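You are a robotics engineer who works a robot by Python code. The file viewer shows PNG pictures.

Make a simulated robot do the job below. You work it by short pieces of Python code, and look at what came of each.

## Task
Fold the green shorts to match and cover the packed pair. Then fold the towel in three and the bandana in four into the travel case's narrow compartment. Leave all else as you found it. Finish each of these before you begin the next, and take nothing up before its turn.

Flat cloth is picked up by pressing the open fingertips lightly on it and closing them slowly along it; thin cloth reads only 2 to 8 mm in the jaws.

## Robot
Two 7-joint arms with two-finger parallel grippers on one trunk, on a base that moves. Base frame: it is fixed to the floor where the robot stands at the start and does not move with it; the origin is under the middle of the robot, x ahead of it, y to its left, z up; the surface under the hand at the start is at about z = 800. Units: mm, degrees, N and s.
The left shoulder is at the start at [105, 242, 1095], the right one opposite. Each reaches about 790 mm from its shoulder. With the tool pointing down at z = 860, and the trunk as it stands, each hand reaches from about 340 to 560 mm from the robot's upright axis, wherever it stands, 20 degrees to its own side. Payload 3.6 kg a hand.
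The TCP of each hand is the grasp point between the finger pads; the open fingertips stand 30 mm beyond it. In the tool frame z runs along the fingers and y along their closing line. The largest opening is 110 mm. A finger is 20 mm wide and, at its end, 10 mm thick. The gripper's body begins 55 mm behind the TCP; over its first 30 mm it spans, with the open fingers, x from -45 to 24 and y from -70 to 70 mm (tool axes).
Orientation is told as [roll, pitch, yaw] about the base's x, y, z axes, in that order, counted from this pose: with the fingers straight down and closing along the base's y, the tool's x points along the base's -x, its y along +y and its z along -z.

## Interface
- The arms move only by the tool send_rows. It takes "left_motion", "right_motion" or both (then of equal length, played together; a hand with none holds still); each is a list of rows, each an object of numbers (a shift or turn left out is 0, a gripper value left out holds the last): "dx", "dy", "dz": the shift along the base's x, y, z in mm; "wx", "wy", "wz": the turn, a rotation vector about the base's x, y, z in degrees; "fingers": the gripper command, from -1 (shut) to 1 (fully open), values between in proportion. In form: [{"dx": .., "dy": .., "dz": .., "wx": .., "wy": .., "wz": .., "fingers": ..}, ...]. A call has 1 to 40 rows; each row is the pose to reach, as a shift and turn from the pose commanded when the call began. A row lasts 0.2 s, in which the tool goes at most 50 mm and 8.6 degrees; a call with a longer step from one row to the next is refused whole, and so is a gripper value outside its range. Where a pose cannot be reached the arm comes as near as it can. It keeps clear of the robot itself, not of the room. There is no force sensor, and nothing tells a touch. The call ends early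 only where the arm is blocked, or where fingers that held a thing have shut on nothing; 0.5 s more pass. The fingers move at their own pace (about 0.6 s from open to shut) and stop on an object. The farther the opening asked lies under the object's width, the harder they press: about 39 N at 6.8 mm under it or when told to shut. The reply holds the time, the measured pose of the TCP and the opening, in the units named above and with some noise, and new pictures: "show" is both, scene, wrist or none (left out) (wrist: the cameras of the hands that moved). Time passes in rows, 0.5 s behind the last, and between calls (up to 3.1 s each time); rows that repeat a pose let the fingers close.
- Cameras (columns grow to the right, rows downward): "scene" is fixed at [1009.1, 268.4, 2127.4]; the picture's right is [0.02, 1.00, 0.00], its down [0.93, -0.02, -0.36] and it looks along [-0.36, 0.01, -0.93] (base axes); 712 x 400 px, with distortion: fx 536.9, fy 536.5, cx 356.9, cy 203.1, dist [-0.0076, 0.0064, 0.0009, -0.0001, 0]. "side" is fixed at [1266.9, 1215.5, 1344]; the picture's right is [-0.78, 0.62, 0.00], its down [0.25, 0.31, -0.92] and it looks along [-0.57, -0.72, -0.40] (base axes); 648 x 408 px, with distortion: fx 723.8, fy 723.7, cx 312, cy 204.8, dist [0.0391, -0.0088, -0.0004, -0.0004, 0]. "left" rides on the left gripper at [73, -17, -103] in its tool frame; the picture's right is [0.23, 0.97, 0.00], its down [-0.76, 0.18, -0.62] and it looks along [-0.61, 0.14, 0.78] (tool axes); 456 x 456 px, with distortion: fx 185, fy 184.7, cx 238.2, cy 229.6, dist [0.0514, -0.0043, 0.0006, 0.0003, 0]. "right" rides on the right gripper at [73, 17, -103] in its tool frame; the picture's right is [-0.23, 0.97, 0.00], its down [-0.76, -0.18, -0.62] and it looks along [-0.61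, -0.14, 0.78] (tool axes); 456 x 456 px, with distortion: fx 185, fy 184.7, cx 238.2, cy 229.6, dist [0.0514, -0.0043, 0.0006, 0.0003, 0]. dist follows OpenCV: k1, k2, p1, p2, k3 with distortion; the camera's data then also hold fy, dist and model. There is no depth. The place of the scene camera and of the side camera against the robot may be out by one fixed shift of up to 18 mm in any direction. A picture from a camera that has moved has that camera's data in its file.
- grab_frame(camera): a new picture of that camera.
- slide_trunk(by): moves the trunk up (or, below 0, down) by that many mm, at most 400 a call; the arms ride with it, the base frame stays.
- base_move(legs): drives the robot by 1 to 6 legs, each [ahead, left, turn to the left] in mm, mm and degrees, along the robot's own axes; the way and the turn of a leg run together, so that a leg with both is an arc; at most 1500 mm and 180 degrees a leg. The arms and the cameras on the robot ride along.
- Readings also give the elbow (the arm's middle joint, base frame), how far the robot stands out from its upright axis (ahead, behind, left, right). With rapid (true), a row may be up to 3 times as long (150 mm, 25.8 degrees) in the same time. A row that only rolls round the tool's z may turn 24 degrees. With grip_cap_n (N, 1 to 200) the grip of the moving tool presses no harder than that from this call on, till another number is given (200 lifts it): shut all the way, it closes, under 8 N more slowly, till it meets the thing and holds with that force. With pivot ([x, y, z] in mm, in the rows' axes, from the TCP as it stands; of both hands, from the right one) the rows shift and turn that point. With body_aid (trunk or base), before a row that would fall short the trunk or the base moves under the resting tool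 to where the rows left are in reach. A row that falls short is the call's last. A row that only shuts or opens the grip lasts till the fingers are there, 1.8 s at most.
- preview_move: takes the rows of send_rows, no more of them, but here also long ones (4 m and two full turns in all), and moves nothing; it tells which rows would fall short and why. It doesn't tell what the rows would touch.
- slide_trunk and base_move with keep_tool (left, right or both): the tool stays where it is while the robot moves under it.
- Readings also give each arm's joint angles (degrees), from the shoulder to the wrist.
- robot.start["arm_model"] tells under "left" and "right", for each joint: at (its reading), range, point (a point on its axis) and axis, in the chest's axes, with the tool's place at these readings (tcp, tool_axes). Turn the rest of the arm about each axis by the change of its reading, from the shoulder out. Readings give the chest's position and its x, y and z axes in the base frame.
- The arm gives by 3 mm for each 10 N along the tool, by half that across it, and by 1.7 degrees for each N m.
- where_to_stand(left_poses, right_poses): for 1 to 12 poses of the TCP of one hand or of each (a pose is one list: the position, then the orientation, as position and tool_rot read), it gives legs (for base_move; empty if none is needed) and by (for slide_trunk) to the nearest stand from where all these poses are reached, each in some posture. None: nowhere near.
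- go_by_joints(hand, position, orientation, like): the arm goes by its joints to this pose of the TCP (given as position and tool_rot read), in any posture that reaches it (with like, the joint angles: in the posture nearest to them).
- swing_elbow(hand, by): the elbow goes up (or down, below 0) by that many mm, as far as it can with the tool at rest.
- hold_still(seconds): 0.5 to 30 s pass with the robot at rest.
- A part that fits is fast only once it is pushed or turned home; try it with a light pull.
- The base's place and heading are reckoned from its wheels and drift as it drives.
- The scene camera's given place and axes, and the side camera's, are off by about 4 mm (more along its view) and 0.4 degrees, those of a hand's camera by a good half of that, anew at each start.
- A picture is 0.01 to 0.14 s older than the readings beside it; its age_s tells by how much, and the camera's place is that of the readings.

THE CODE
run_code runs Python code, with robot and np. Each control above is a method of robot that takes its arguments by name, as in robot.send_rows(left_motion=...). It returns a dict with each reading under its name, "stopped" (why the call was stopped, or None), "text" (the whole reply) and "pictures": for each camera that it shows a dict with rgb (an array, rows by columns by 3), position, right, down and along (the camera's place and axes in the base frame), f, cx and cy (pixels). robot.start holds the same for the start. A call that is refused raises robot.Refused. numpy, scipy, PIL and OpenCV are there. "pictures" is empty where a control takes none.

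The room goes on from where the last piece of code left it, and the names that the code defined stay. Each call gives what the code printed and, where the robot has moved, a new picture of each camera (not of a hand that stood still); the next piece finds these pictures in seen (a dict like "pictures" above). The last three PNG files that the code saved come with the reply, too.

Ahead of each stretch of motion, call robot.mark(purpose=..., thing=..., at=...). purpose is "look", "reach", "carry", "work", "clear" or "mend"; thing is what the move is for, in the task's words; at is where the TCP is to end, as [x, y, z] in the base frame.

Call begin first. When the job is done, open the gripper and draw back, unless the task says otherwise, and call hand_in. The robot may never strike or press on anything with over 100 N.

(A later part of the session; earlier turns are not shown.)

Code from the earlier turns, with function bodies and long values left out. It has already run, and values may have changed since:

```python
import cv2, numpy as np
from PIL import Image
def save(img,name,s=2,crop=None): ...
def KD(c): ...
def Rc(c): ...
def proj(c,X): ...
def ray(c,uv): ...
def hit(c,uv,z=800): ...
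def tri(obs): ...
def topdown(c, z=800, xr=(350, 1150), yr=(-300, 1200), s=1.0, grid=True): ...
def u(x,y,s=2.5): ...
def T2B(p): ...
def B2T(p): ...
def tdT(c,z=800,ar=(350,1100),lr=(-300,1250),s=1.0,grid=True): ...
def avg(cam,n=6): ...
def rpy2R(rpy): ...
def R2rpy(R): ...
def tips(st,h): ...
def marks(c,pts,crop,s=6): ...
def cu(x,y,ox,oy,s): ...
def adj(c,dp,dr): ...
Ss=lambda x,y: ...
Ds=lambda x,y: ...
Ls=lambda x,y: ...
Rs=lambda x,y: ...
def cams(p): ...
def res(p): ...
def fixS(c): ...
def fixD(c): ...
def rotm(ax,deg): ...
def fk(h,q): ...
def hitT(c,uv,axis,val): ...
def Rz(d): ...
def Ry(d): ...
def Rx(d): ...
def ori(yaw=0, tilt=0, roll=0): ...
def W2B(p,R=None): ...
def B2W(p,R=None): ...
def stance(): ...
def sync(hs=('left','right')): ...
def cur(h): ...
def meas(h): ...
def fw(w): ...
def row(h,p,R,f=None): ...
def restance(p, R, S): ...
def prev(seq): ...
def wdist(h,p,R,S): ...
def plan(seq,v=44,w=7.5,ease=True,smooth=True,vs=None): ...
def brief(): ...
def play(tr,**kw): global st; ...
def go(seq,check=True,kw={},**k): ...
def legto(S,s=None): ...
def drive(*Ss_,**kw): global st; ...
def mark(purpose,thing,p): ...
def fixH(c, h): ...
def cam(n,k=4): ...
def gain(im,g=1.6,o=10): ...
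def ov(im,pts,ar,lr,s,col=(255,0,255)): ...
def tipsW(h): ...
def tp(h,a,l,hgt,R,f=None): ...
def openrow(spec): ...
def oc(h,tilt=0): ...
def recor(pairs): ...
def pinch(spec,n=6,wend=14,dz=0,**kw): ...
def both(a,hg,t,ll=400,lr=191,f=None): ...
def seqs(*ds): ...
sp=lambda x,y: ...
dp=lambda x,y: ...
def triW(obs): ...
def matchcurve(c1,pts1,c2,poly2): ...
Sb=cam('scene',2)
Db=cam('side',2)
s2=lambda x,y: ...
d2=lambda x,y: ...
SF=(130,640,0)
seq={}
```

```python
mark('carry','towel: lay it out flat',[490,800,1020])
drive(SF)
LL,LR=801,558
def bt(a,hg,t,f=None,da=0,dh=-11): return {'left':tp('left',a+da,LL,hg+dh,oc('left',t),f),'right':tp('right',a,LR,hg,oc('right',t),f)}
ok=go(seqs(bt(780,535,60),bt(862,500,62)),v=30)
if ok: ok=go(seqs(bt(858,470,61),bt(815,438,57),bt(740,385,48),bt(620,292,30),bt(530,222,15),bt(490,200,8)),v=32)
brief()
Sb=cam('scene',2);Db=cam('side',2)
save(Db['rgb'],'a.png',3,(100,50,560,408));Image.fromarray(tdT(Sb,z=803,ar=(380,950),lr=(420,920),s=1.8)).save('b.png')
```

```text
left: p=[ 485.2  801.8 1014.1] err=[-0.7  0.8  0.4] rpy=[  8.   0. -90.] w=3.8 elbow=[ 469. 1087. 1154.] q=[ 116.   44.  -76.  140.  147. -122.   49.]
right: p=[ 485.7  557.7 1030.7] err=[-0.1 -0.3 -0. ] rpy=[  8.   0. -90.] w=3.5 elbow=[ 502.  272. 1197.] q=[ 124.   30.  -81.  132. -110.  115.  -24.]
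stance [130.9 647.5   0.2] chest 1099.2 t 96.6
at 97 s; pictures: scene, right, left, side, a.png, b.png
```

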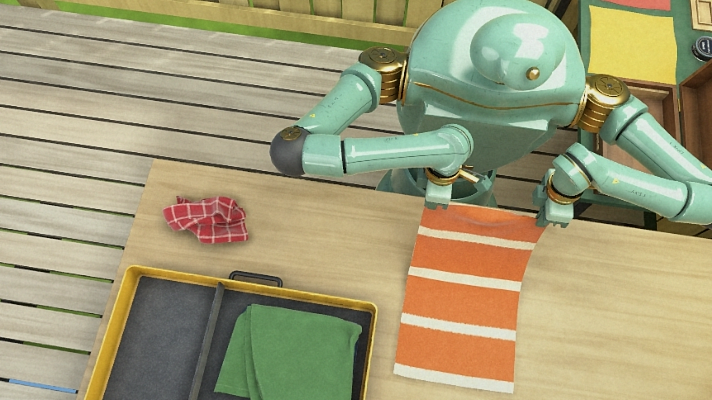

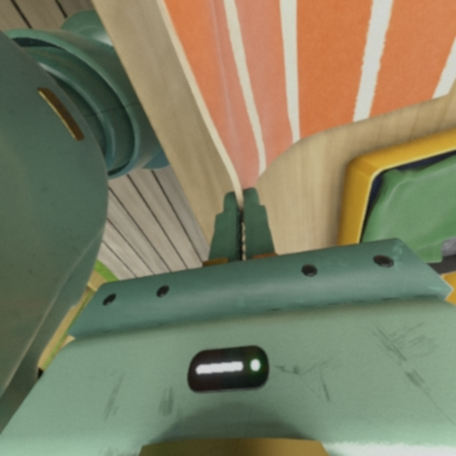

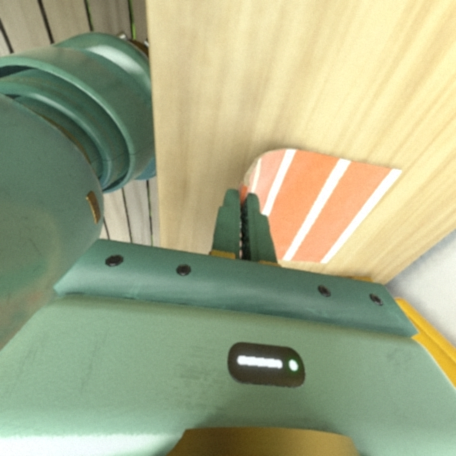

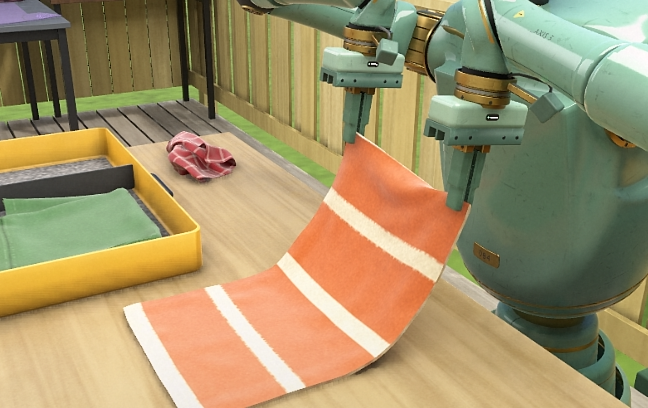

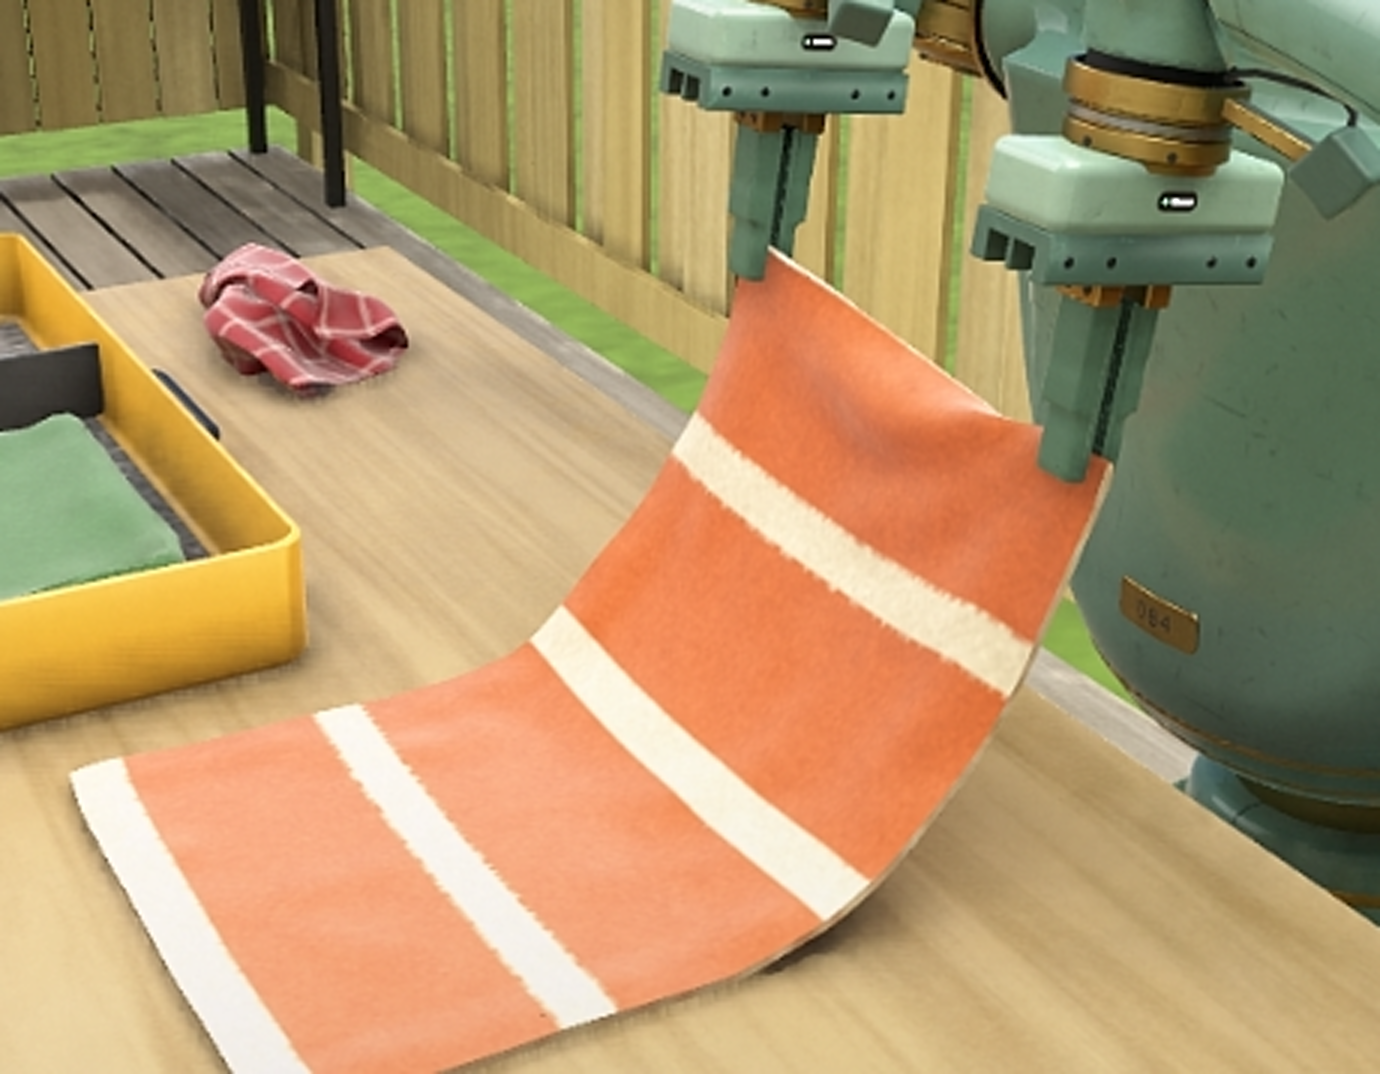

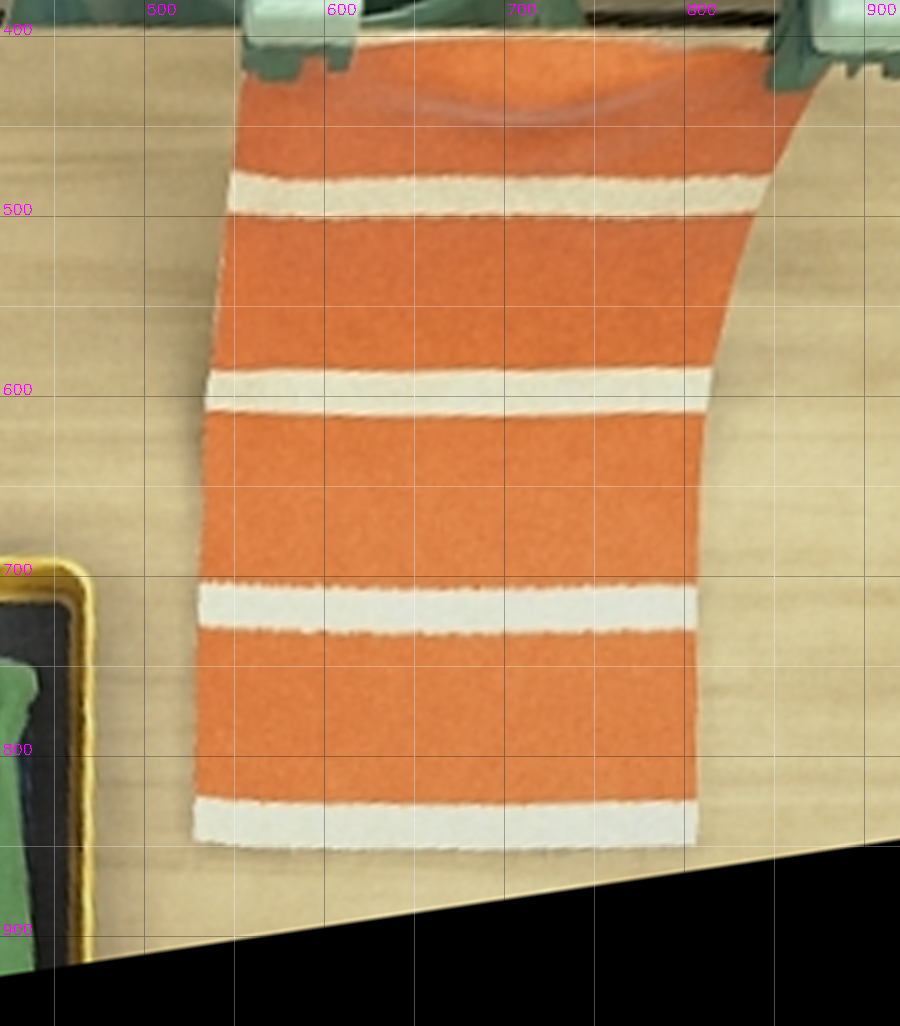

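```python
Lb2=cam('left',2);Rb2=cam('right',2)
Image.fromarray(np.hstack([tdT(Lb2,z=798,ar=(380,950),lr=(420,920),s=1.6),tdT(Rb2,z=804,ar=(380,950),lr=(220,720),s=1.6)])).save('a.png')
Image.fromarray(marks(Sb,[T2B(x) for x in tipsW('left')+tipsW('right')],(400,170,600,260),7)).save('b.png')
Image.fromarray(marks(Db,[T2B(x) for x in tipsW('left')+tipsW('right')],(320,90,520,230),6)).save('c.png')
```

```text
at 98 s; pictures: a.png, b.png, c.png
```

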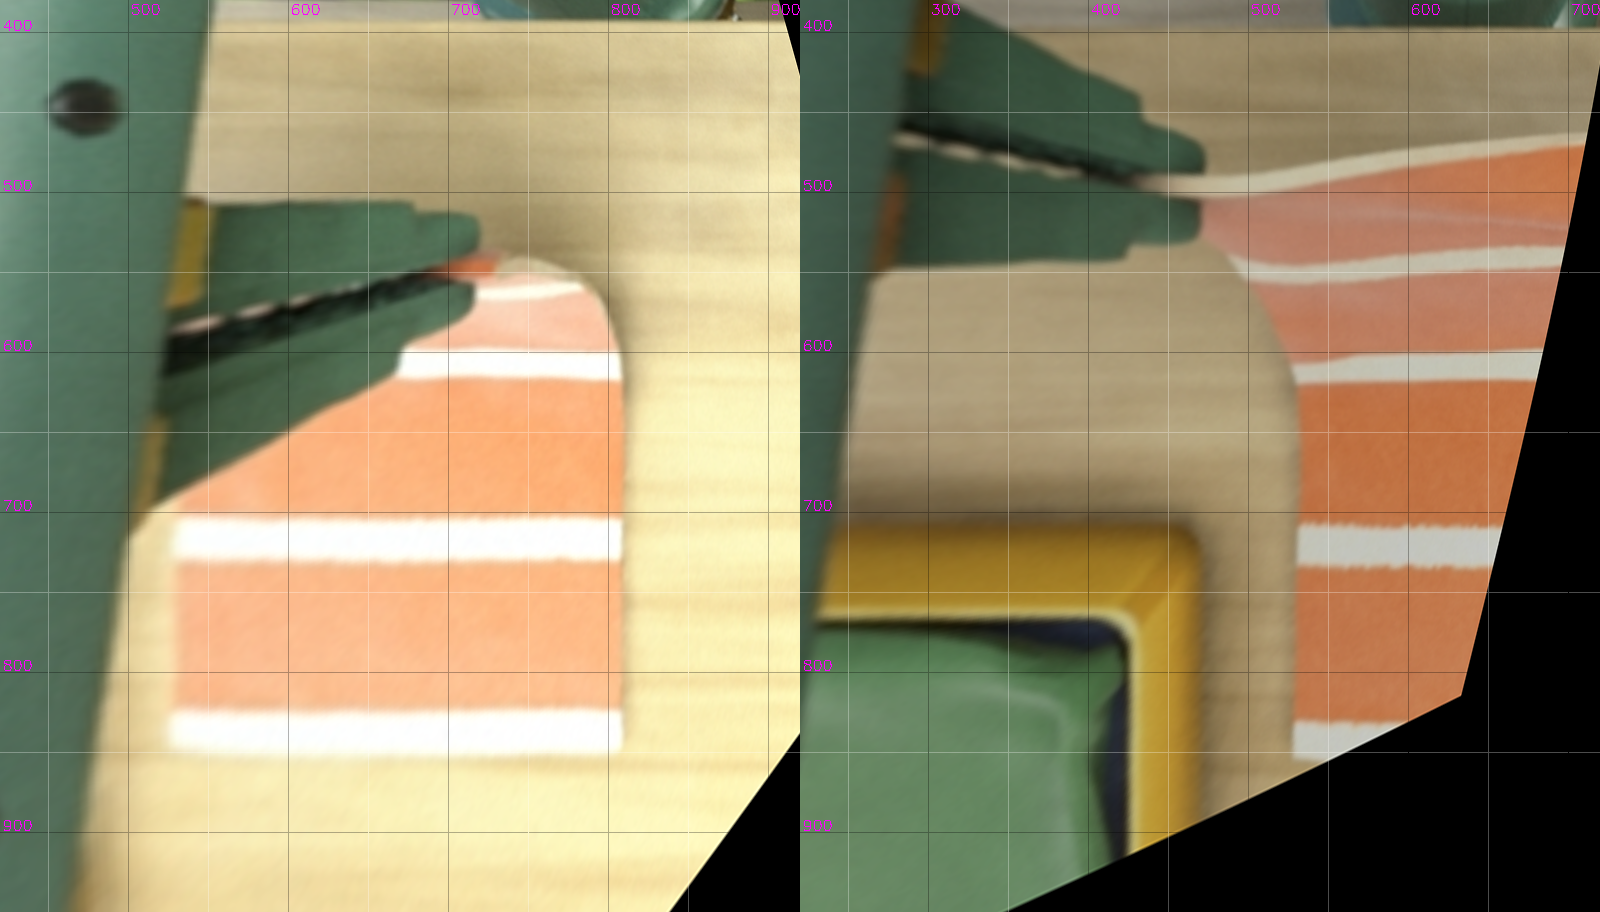

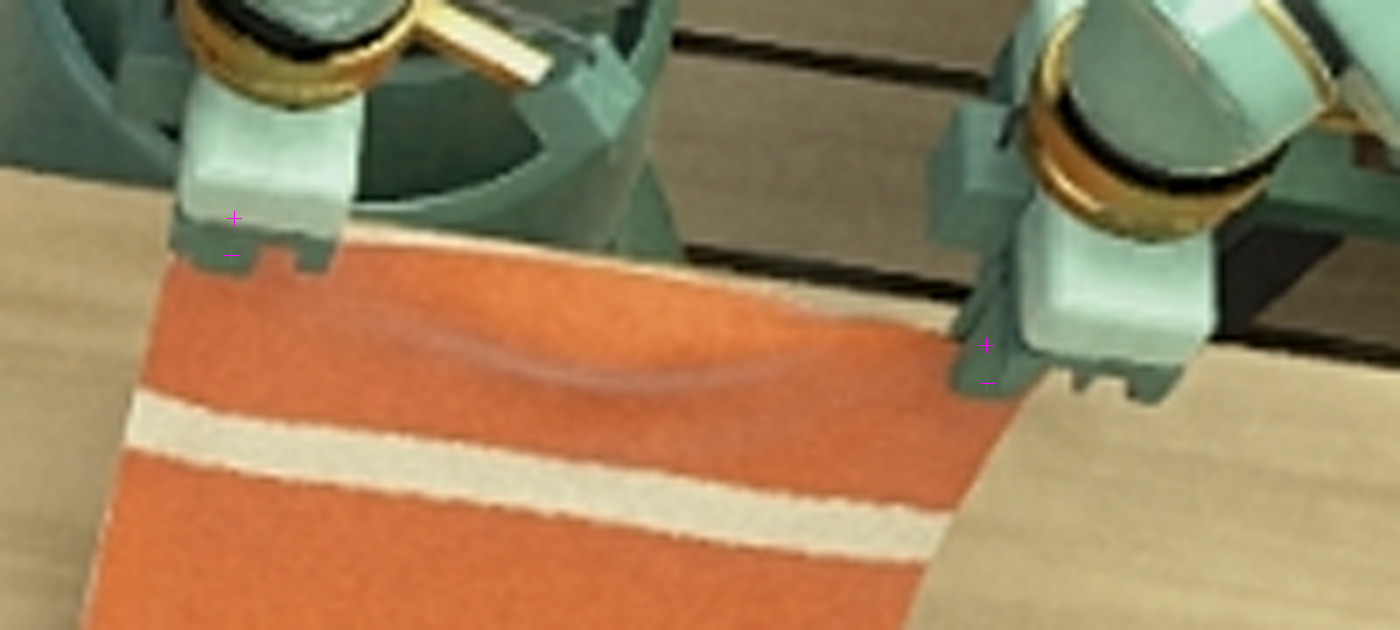

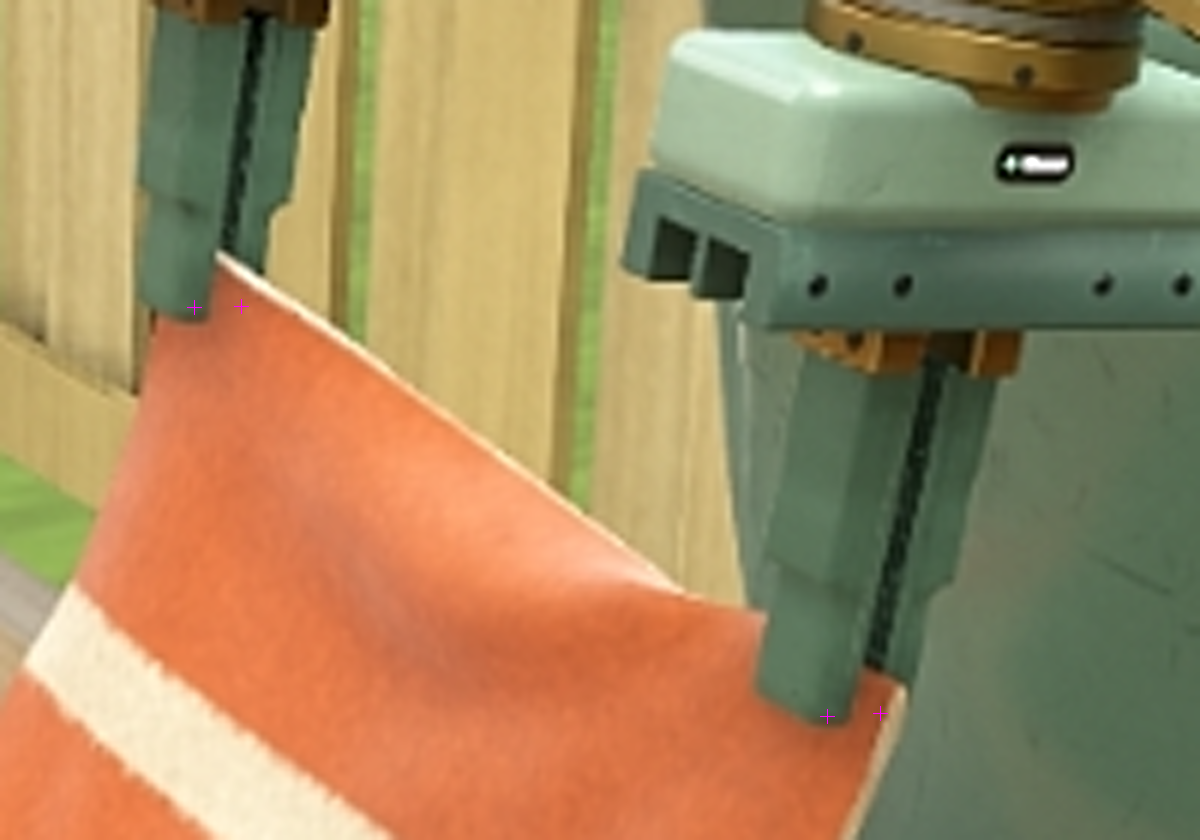

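```python
LL,LR=793,548
ok=go(seqs(bt(478,228,4,dh=-8),bt(470,180,0,dh=-8),bt(470,135,0,dh=-8)),v=26);brief()
Sb=cam('scene',2);Db=cam('side',2)
save(Db['rgb'],'a.png',3,(100,50,560,408));Image.fromarray(tdT(Sb,z=803,ar=(380,950),lr=(420,920),s=1.8)).save('b.png')
```

```text
left: p=[469.9 793.1 951.5] err=[-0.1  0.1 -0.5] rpy=[ -0.  -0. -90.] w=3.8 elbow=[ 481. 1080. 1107.] q=[ 106.   43.  -80.  141.  140. -118.   48.]
right: p=[469.7 547.9 965.7] err=[-0.3 -0.1 -0.3] rpy=[  0.  -0. -90.] w=3.5 elbow=[ 511.  262. 1148.] q=[ 114.   33.  -86.  136. -112.  110.  -21.]
stance [130.9 647.5   0.2] chest 1098.5 t 99.3
at 99 s; pictures: scene, right, left, side, a.png, b.png
```

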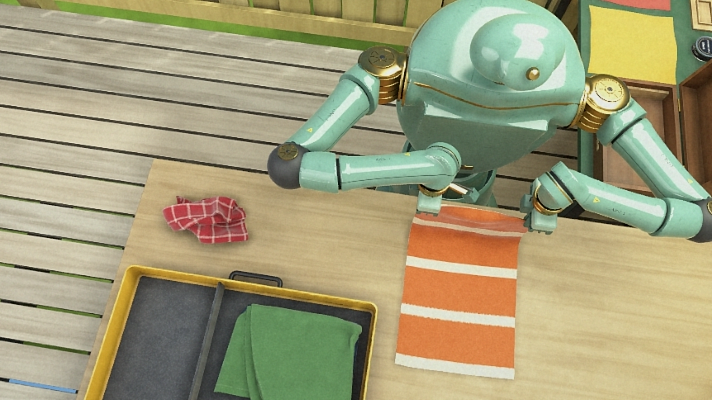

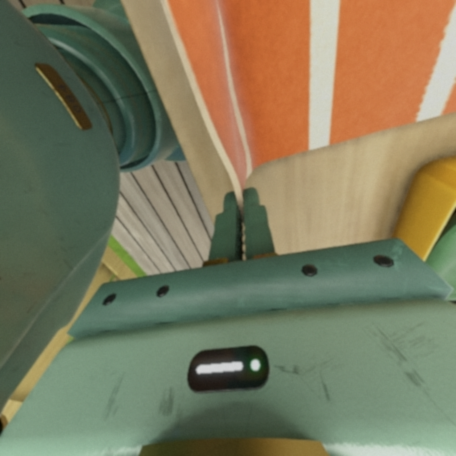

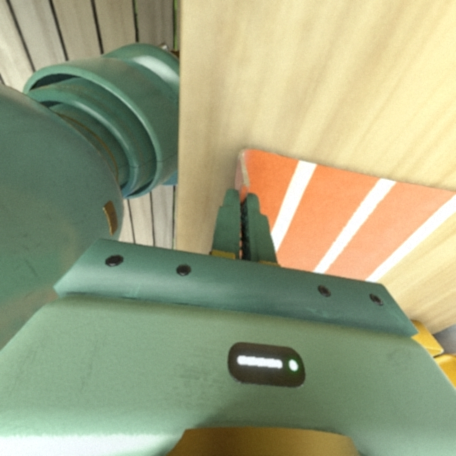

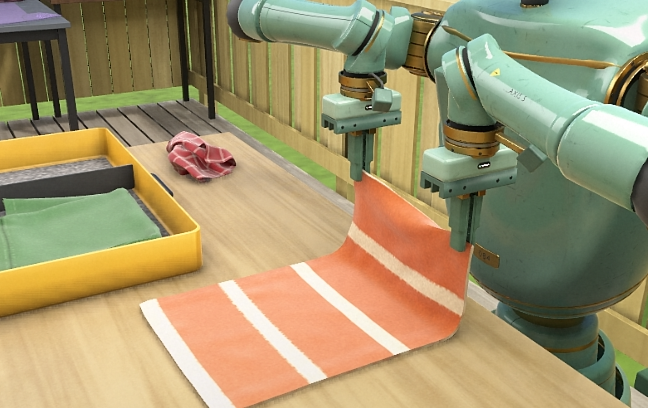

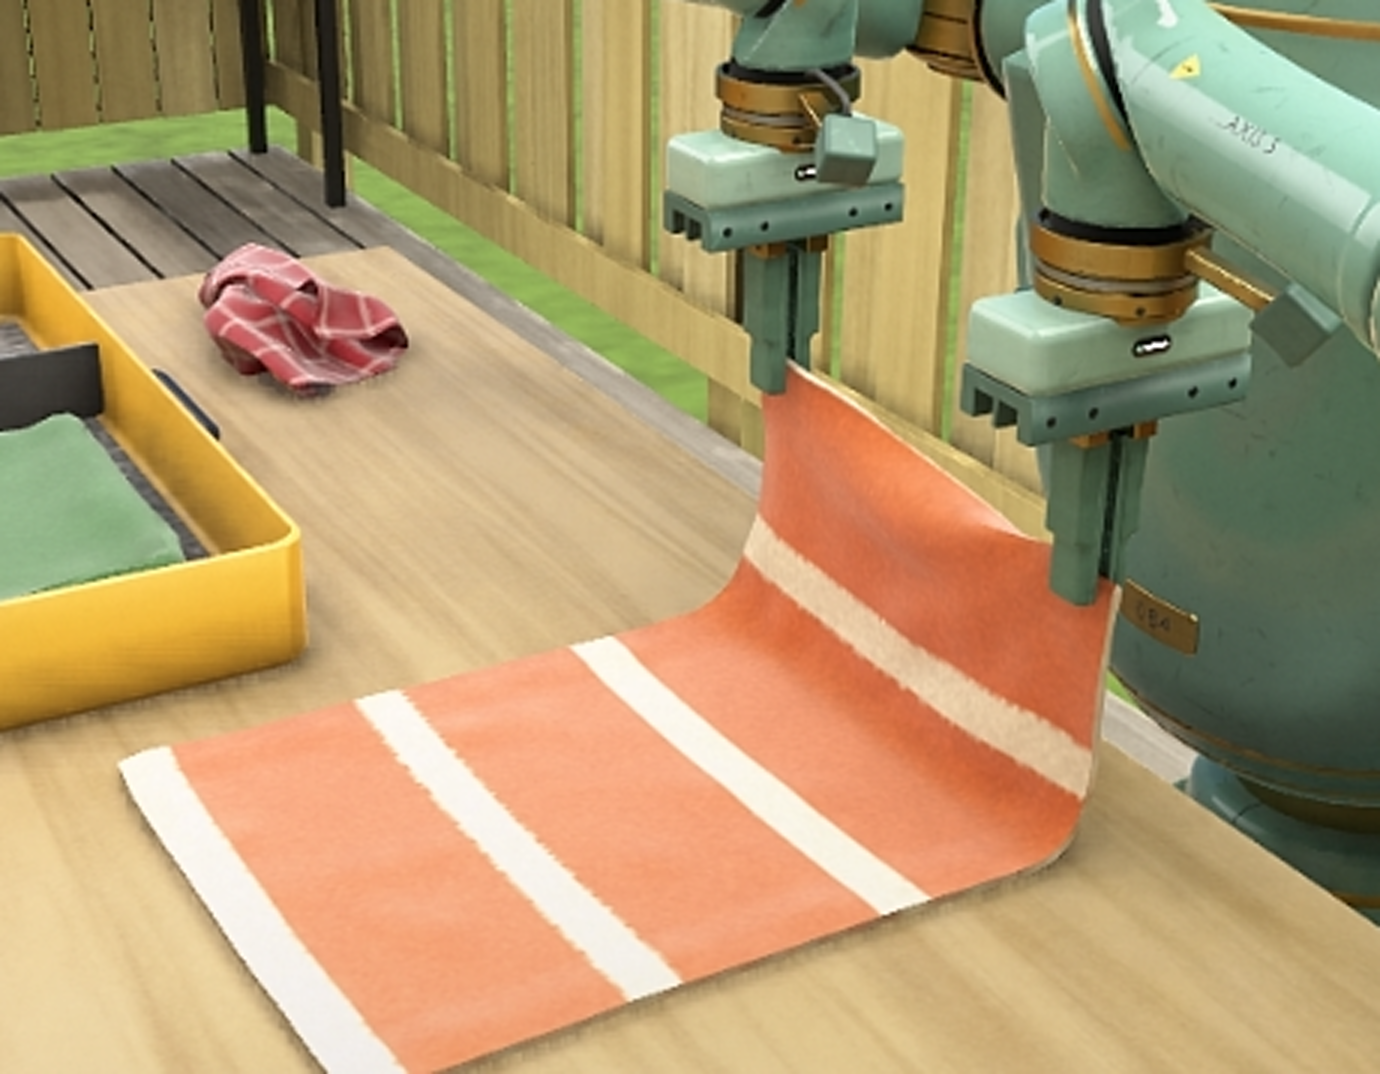

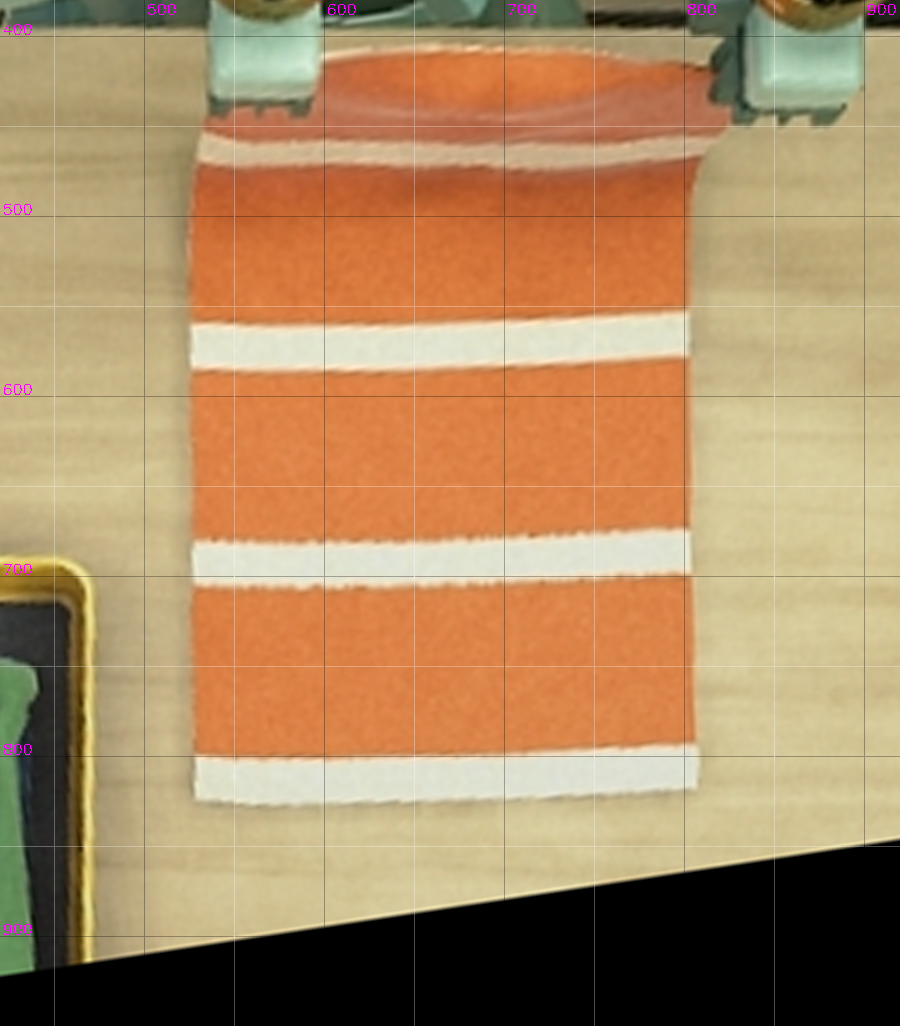

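```python
mark('work','towel: fold the near third over',[640,789,835])
LL,LR=789,541.5
ok=go(seqs(bt(500,118,-8,da=-5,dh=-8),bt(555,88,-18,da=-10,dh=-6),bt(605,45,-27,da=-13,dh=-3),bt(630,15,-28,da=-14,dh=0)),v=28);brief()
Sb=cam('scene',2);Db=cam('side',2)
save(Db['rgb'],'a.png',3,(100,50,560,408));Image.fromarray(np.hstack([tdT(Sb,z=805,ar=(380,900),lr=(450,900),s=1.8),tdT(cam('left',2),z=800,ar=(380,900),lr=(450,900),s=1.8)])).save('b.png')
```

```text
left: p=[629.8 789.  836.5] err=[-0.3  0.   0. ] rpy=[-28.  -0. -90.] w=3.8 elbow=[ 518.  997. 1025.] q=[  89.   26.  -84.   78.  148. -132.   12.]
right: p=[643.4 541.2 842.9] err=[-0.7 -0.3  0.4] rpy=[-28.  -0. -90.] w=3.5 elbow=[ 542.  334. 1080.] q=[ 102.   18. -104.   72. -102.  114.  -76.]
stance [130.9 647.5   0.2] chest 1099.3 t 101.7
at 102 s; pictures: scene, right, left, side, a.png, b.png
```

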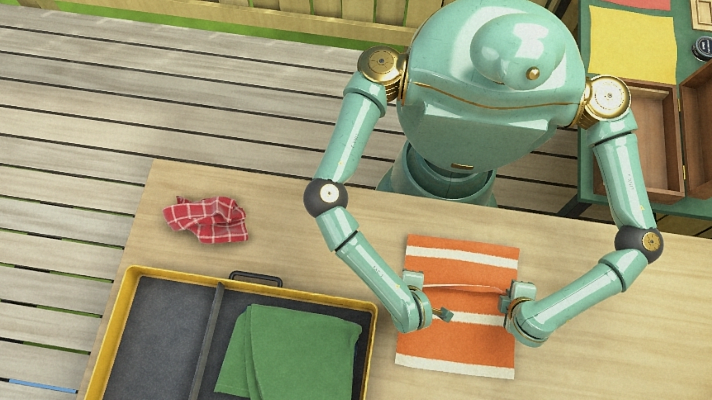

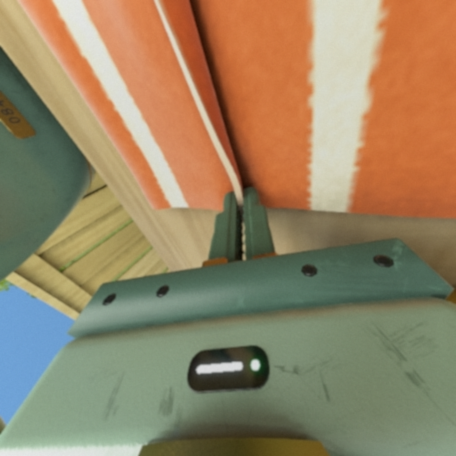

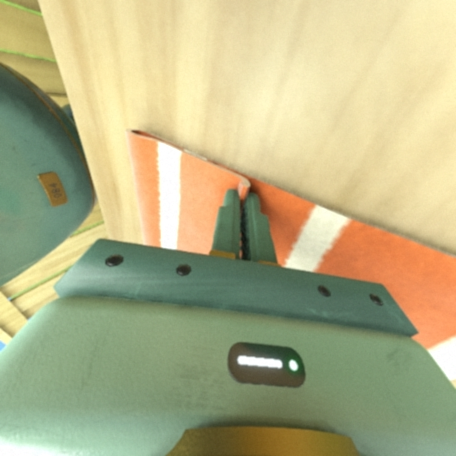

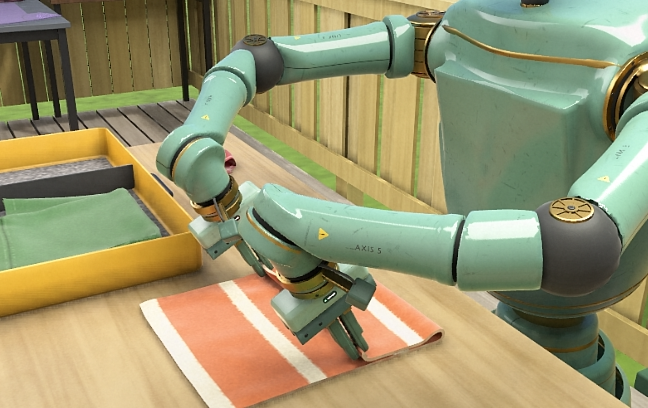

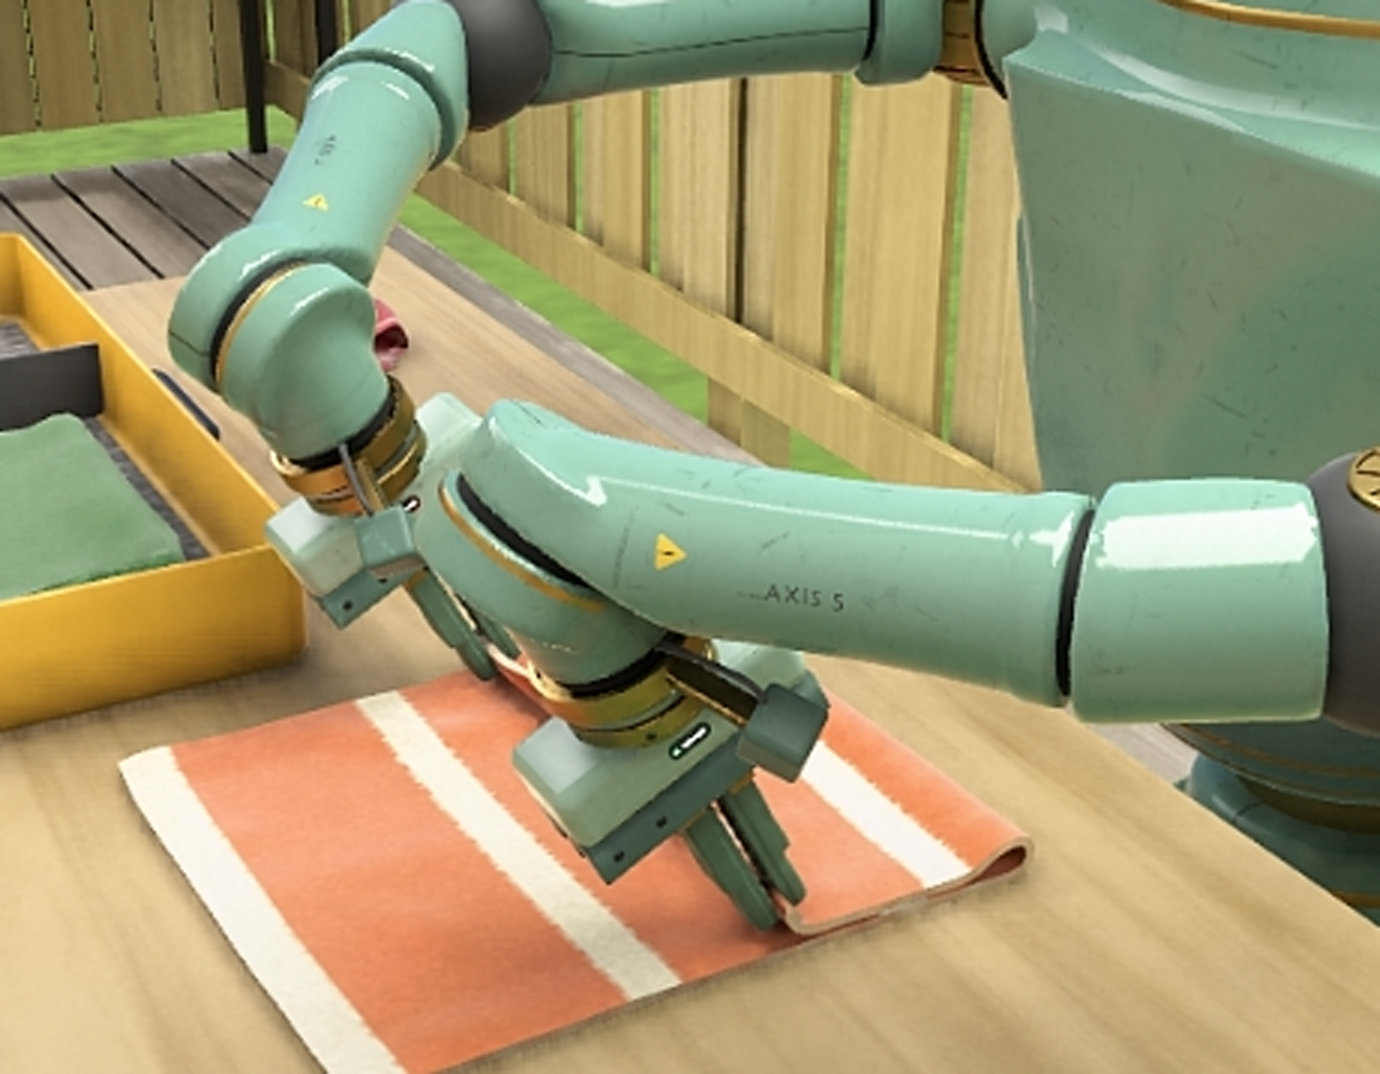

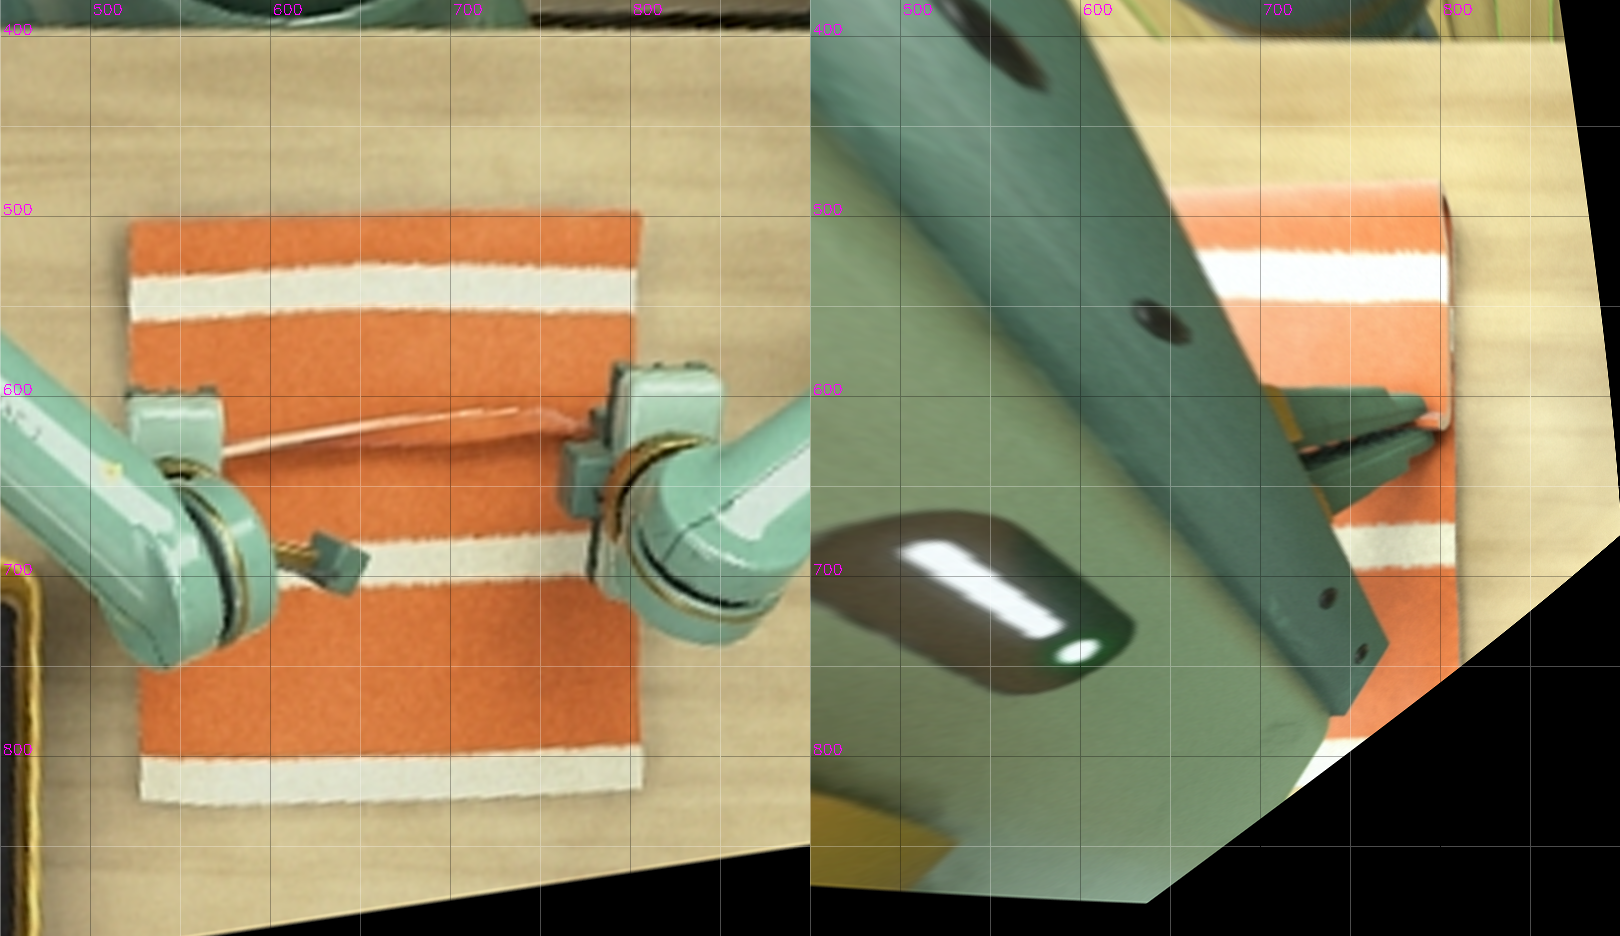

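```python
mark('reach','towel: far corners',[803,790,826])
ok=go(seqs(bt(636,19,-20,fw(26),da=-14,dh=0),bt(668,15,-8,fw(36),da=-12,dh=0),bt(705,16,0,fw(36),da=-10,dh=0),{'left':tp('left',770,790,40,oc('left'),fw(37)),'right':tp('right',776,544,40,oc('right'),fw(37))},{'left':tp('left',803,790,26,oc('left'),fw(37)),'right':tp('right',810,544,26,oc('right'),fw(37))}),v=34,vs=[12,22,26,34,30]);brief()
Sb=cam('scene',2);Db=cam('side',2);Lb2=cam('left');Rb2=cam('right')
save(Db['rgb'],'a.png',3,(100,100,560,408))
ar=(720,900);a=ov(tdT(Lb2,z=798,ar=ar,lr=(700,880),s=4),tipsW('left'),ar,(700,880),4);b=ov(tdT(Rb2,z=806,ar=ar,lr=(470,650),s=4),tipsW('right'),ar,(470,650),4)
Image.fromarray(np.hstack([b,a])).save('b.png')
Image.fromarray(tdT(Sb,z=805,ar=(380,900),lr=(450,900),s=1.8)).save('c.png')
```

```text
left: p=[803.1 790.2 851.1] err=[0.1 0.2 0.1] rpy=[ -0.   0. -90.] w=37.3 elbow=[ 540.  913. 1035.] q=[  91.    9.  -68.   43.  105. -115.  -22.]
right: p=[809.6 544.5 857.2] err=[-0.4  0.5  0.2] rpy=[ -0.   0. -90.] w=37.4 elbow=[ 550.  421. 1083.] q=[ 103.    2. -103.   34. -110.   99.  -89.]
stance [130.9 647.5   0.2] chest 1099.2 t 104.0
at 104 s; pictures: scene, right, left, side, a.png, b.png, c.png
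```

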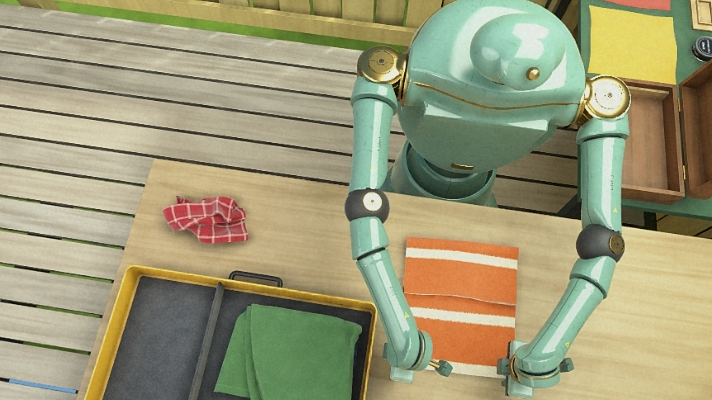

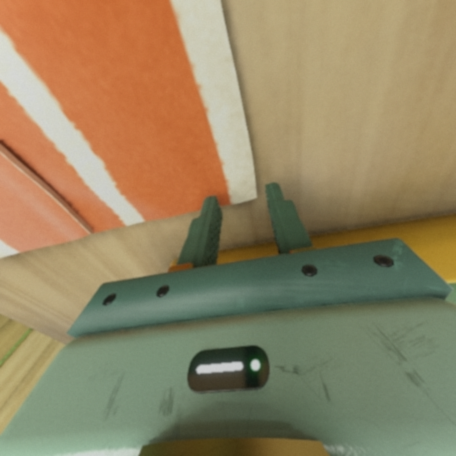

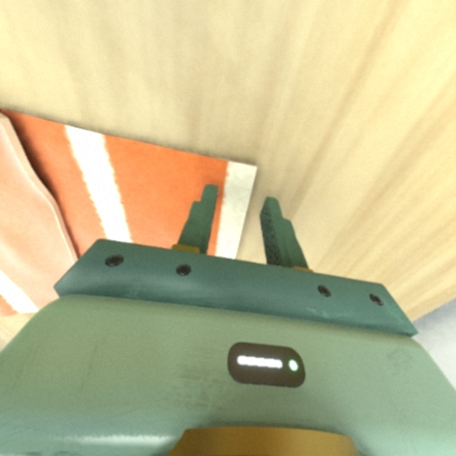

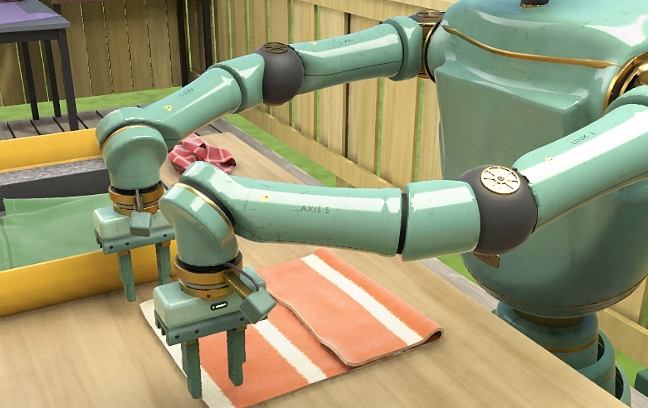

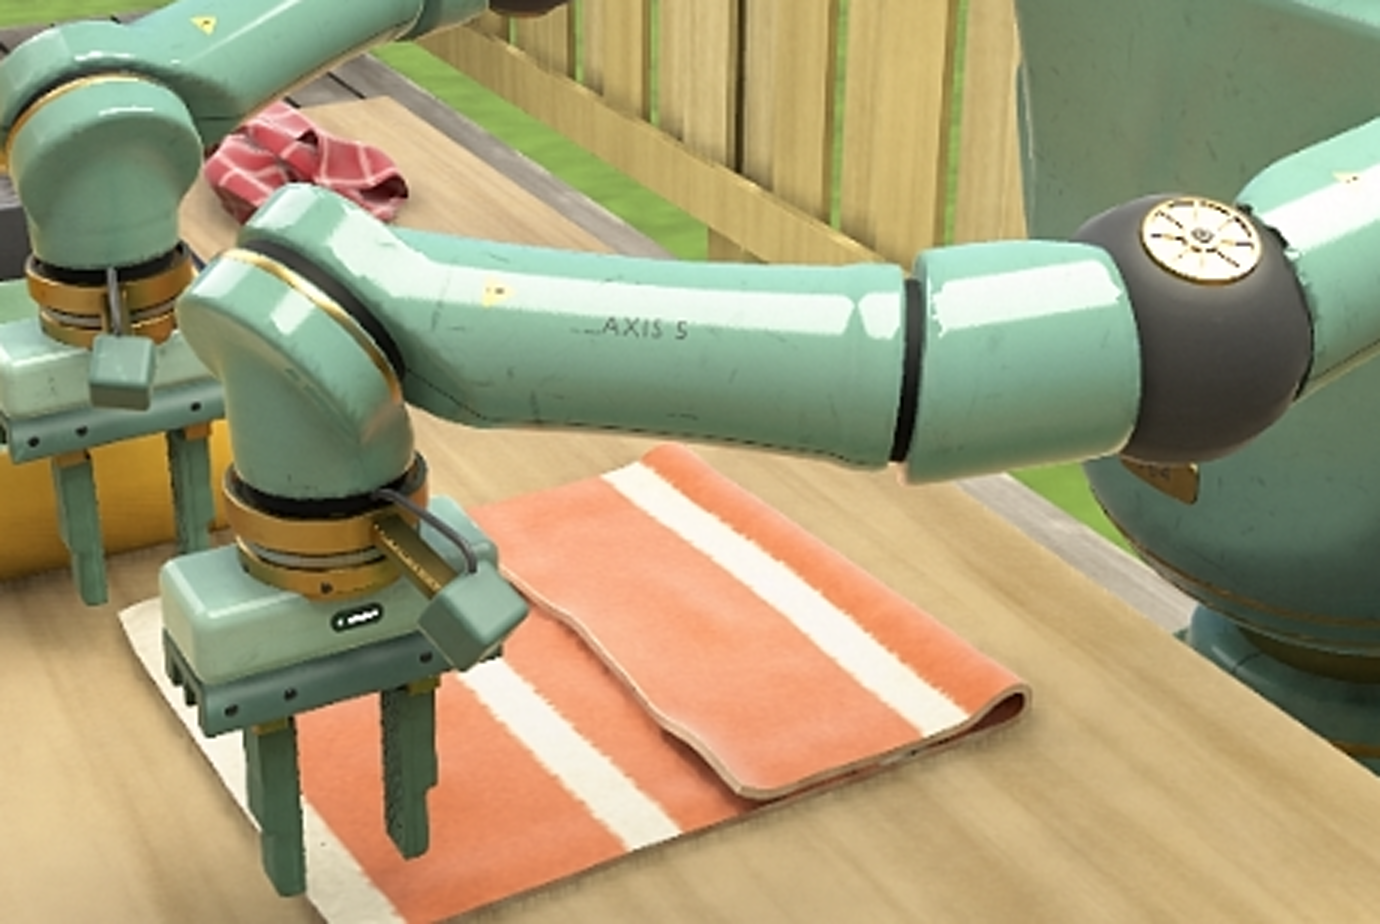

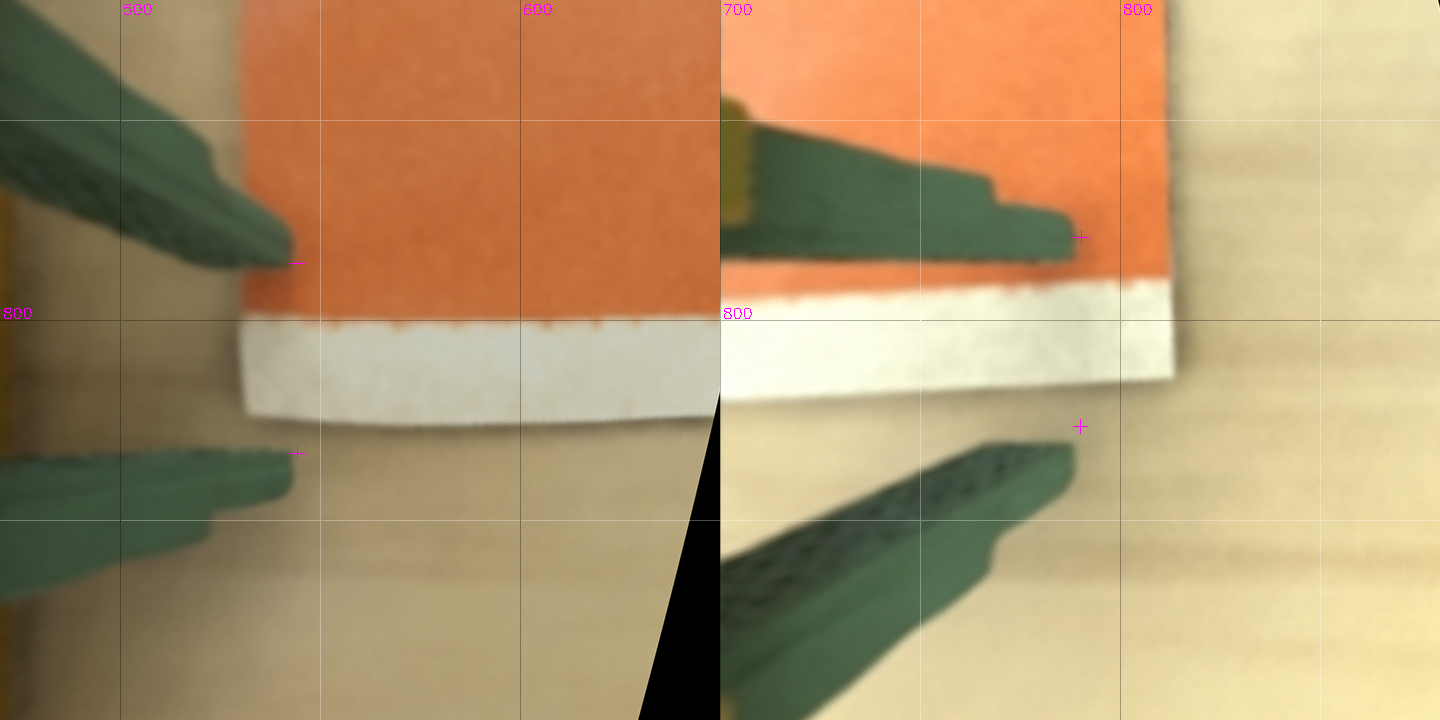

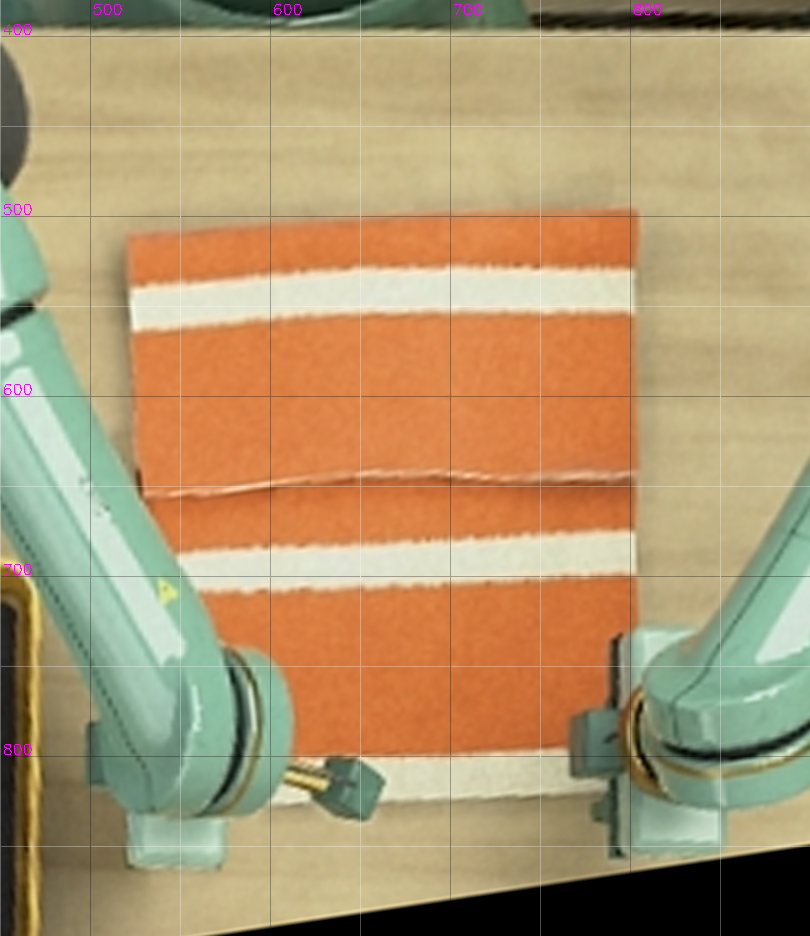

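```python
ok=go({'left':[([801,797,825],None)],'right':[([810,546,832],None)]},v=14);brief()
Lb2=cam('left');Rb2=cam('right')
save(Lb2['rgb'],'a.png',5,(150,130,330,270));save(gain(Rb2['rgb'],1.3),'b.png',5,(150,130,330,270))
```

```text
left: p=[800.4 796.2 828.4] err=[-0.6 -0.8  3.4] rpy=[  0.   0. -90.] w=37.1 elbow=[ 537.  916. 1022.] q=[  88.   10.  -68.   43.  102. -112.  -24.]
right: p=[809.7 545.4 837.6] err=[-0.3 -0.6  5.6] rpy=[  0.   0. -90.] w=37.4 elbow=[ 547.  431. 1070.] q=[ 100.    1. -103.   30. -110.   97.  -90.]
stance [130.9 647.4   0.2] chest 1099.4 t 104.9
at 105 s; pictures: scene, right, left, side, a.png, b.png
```

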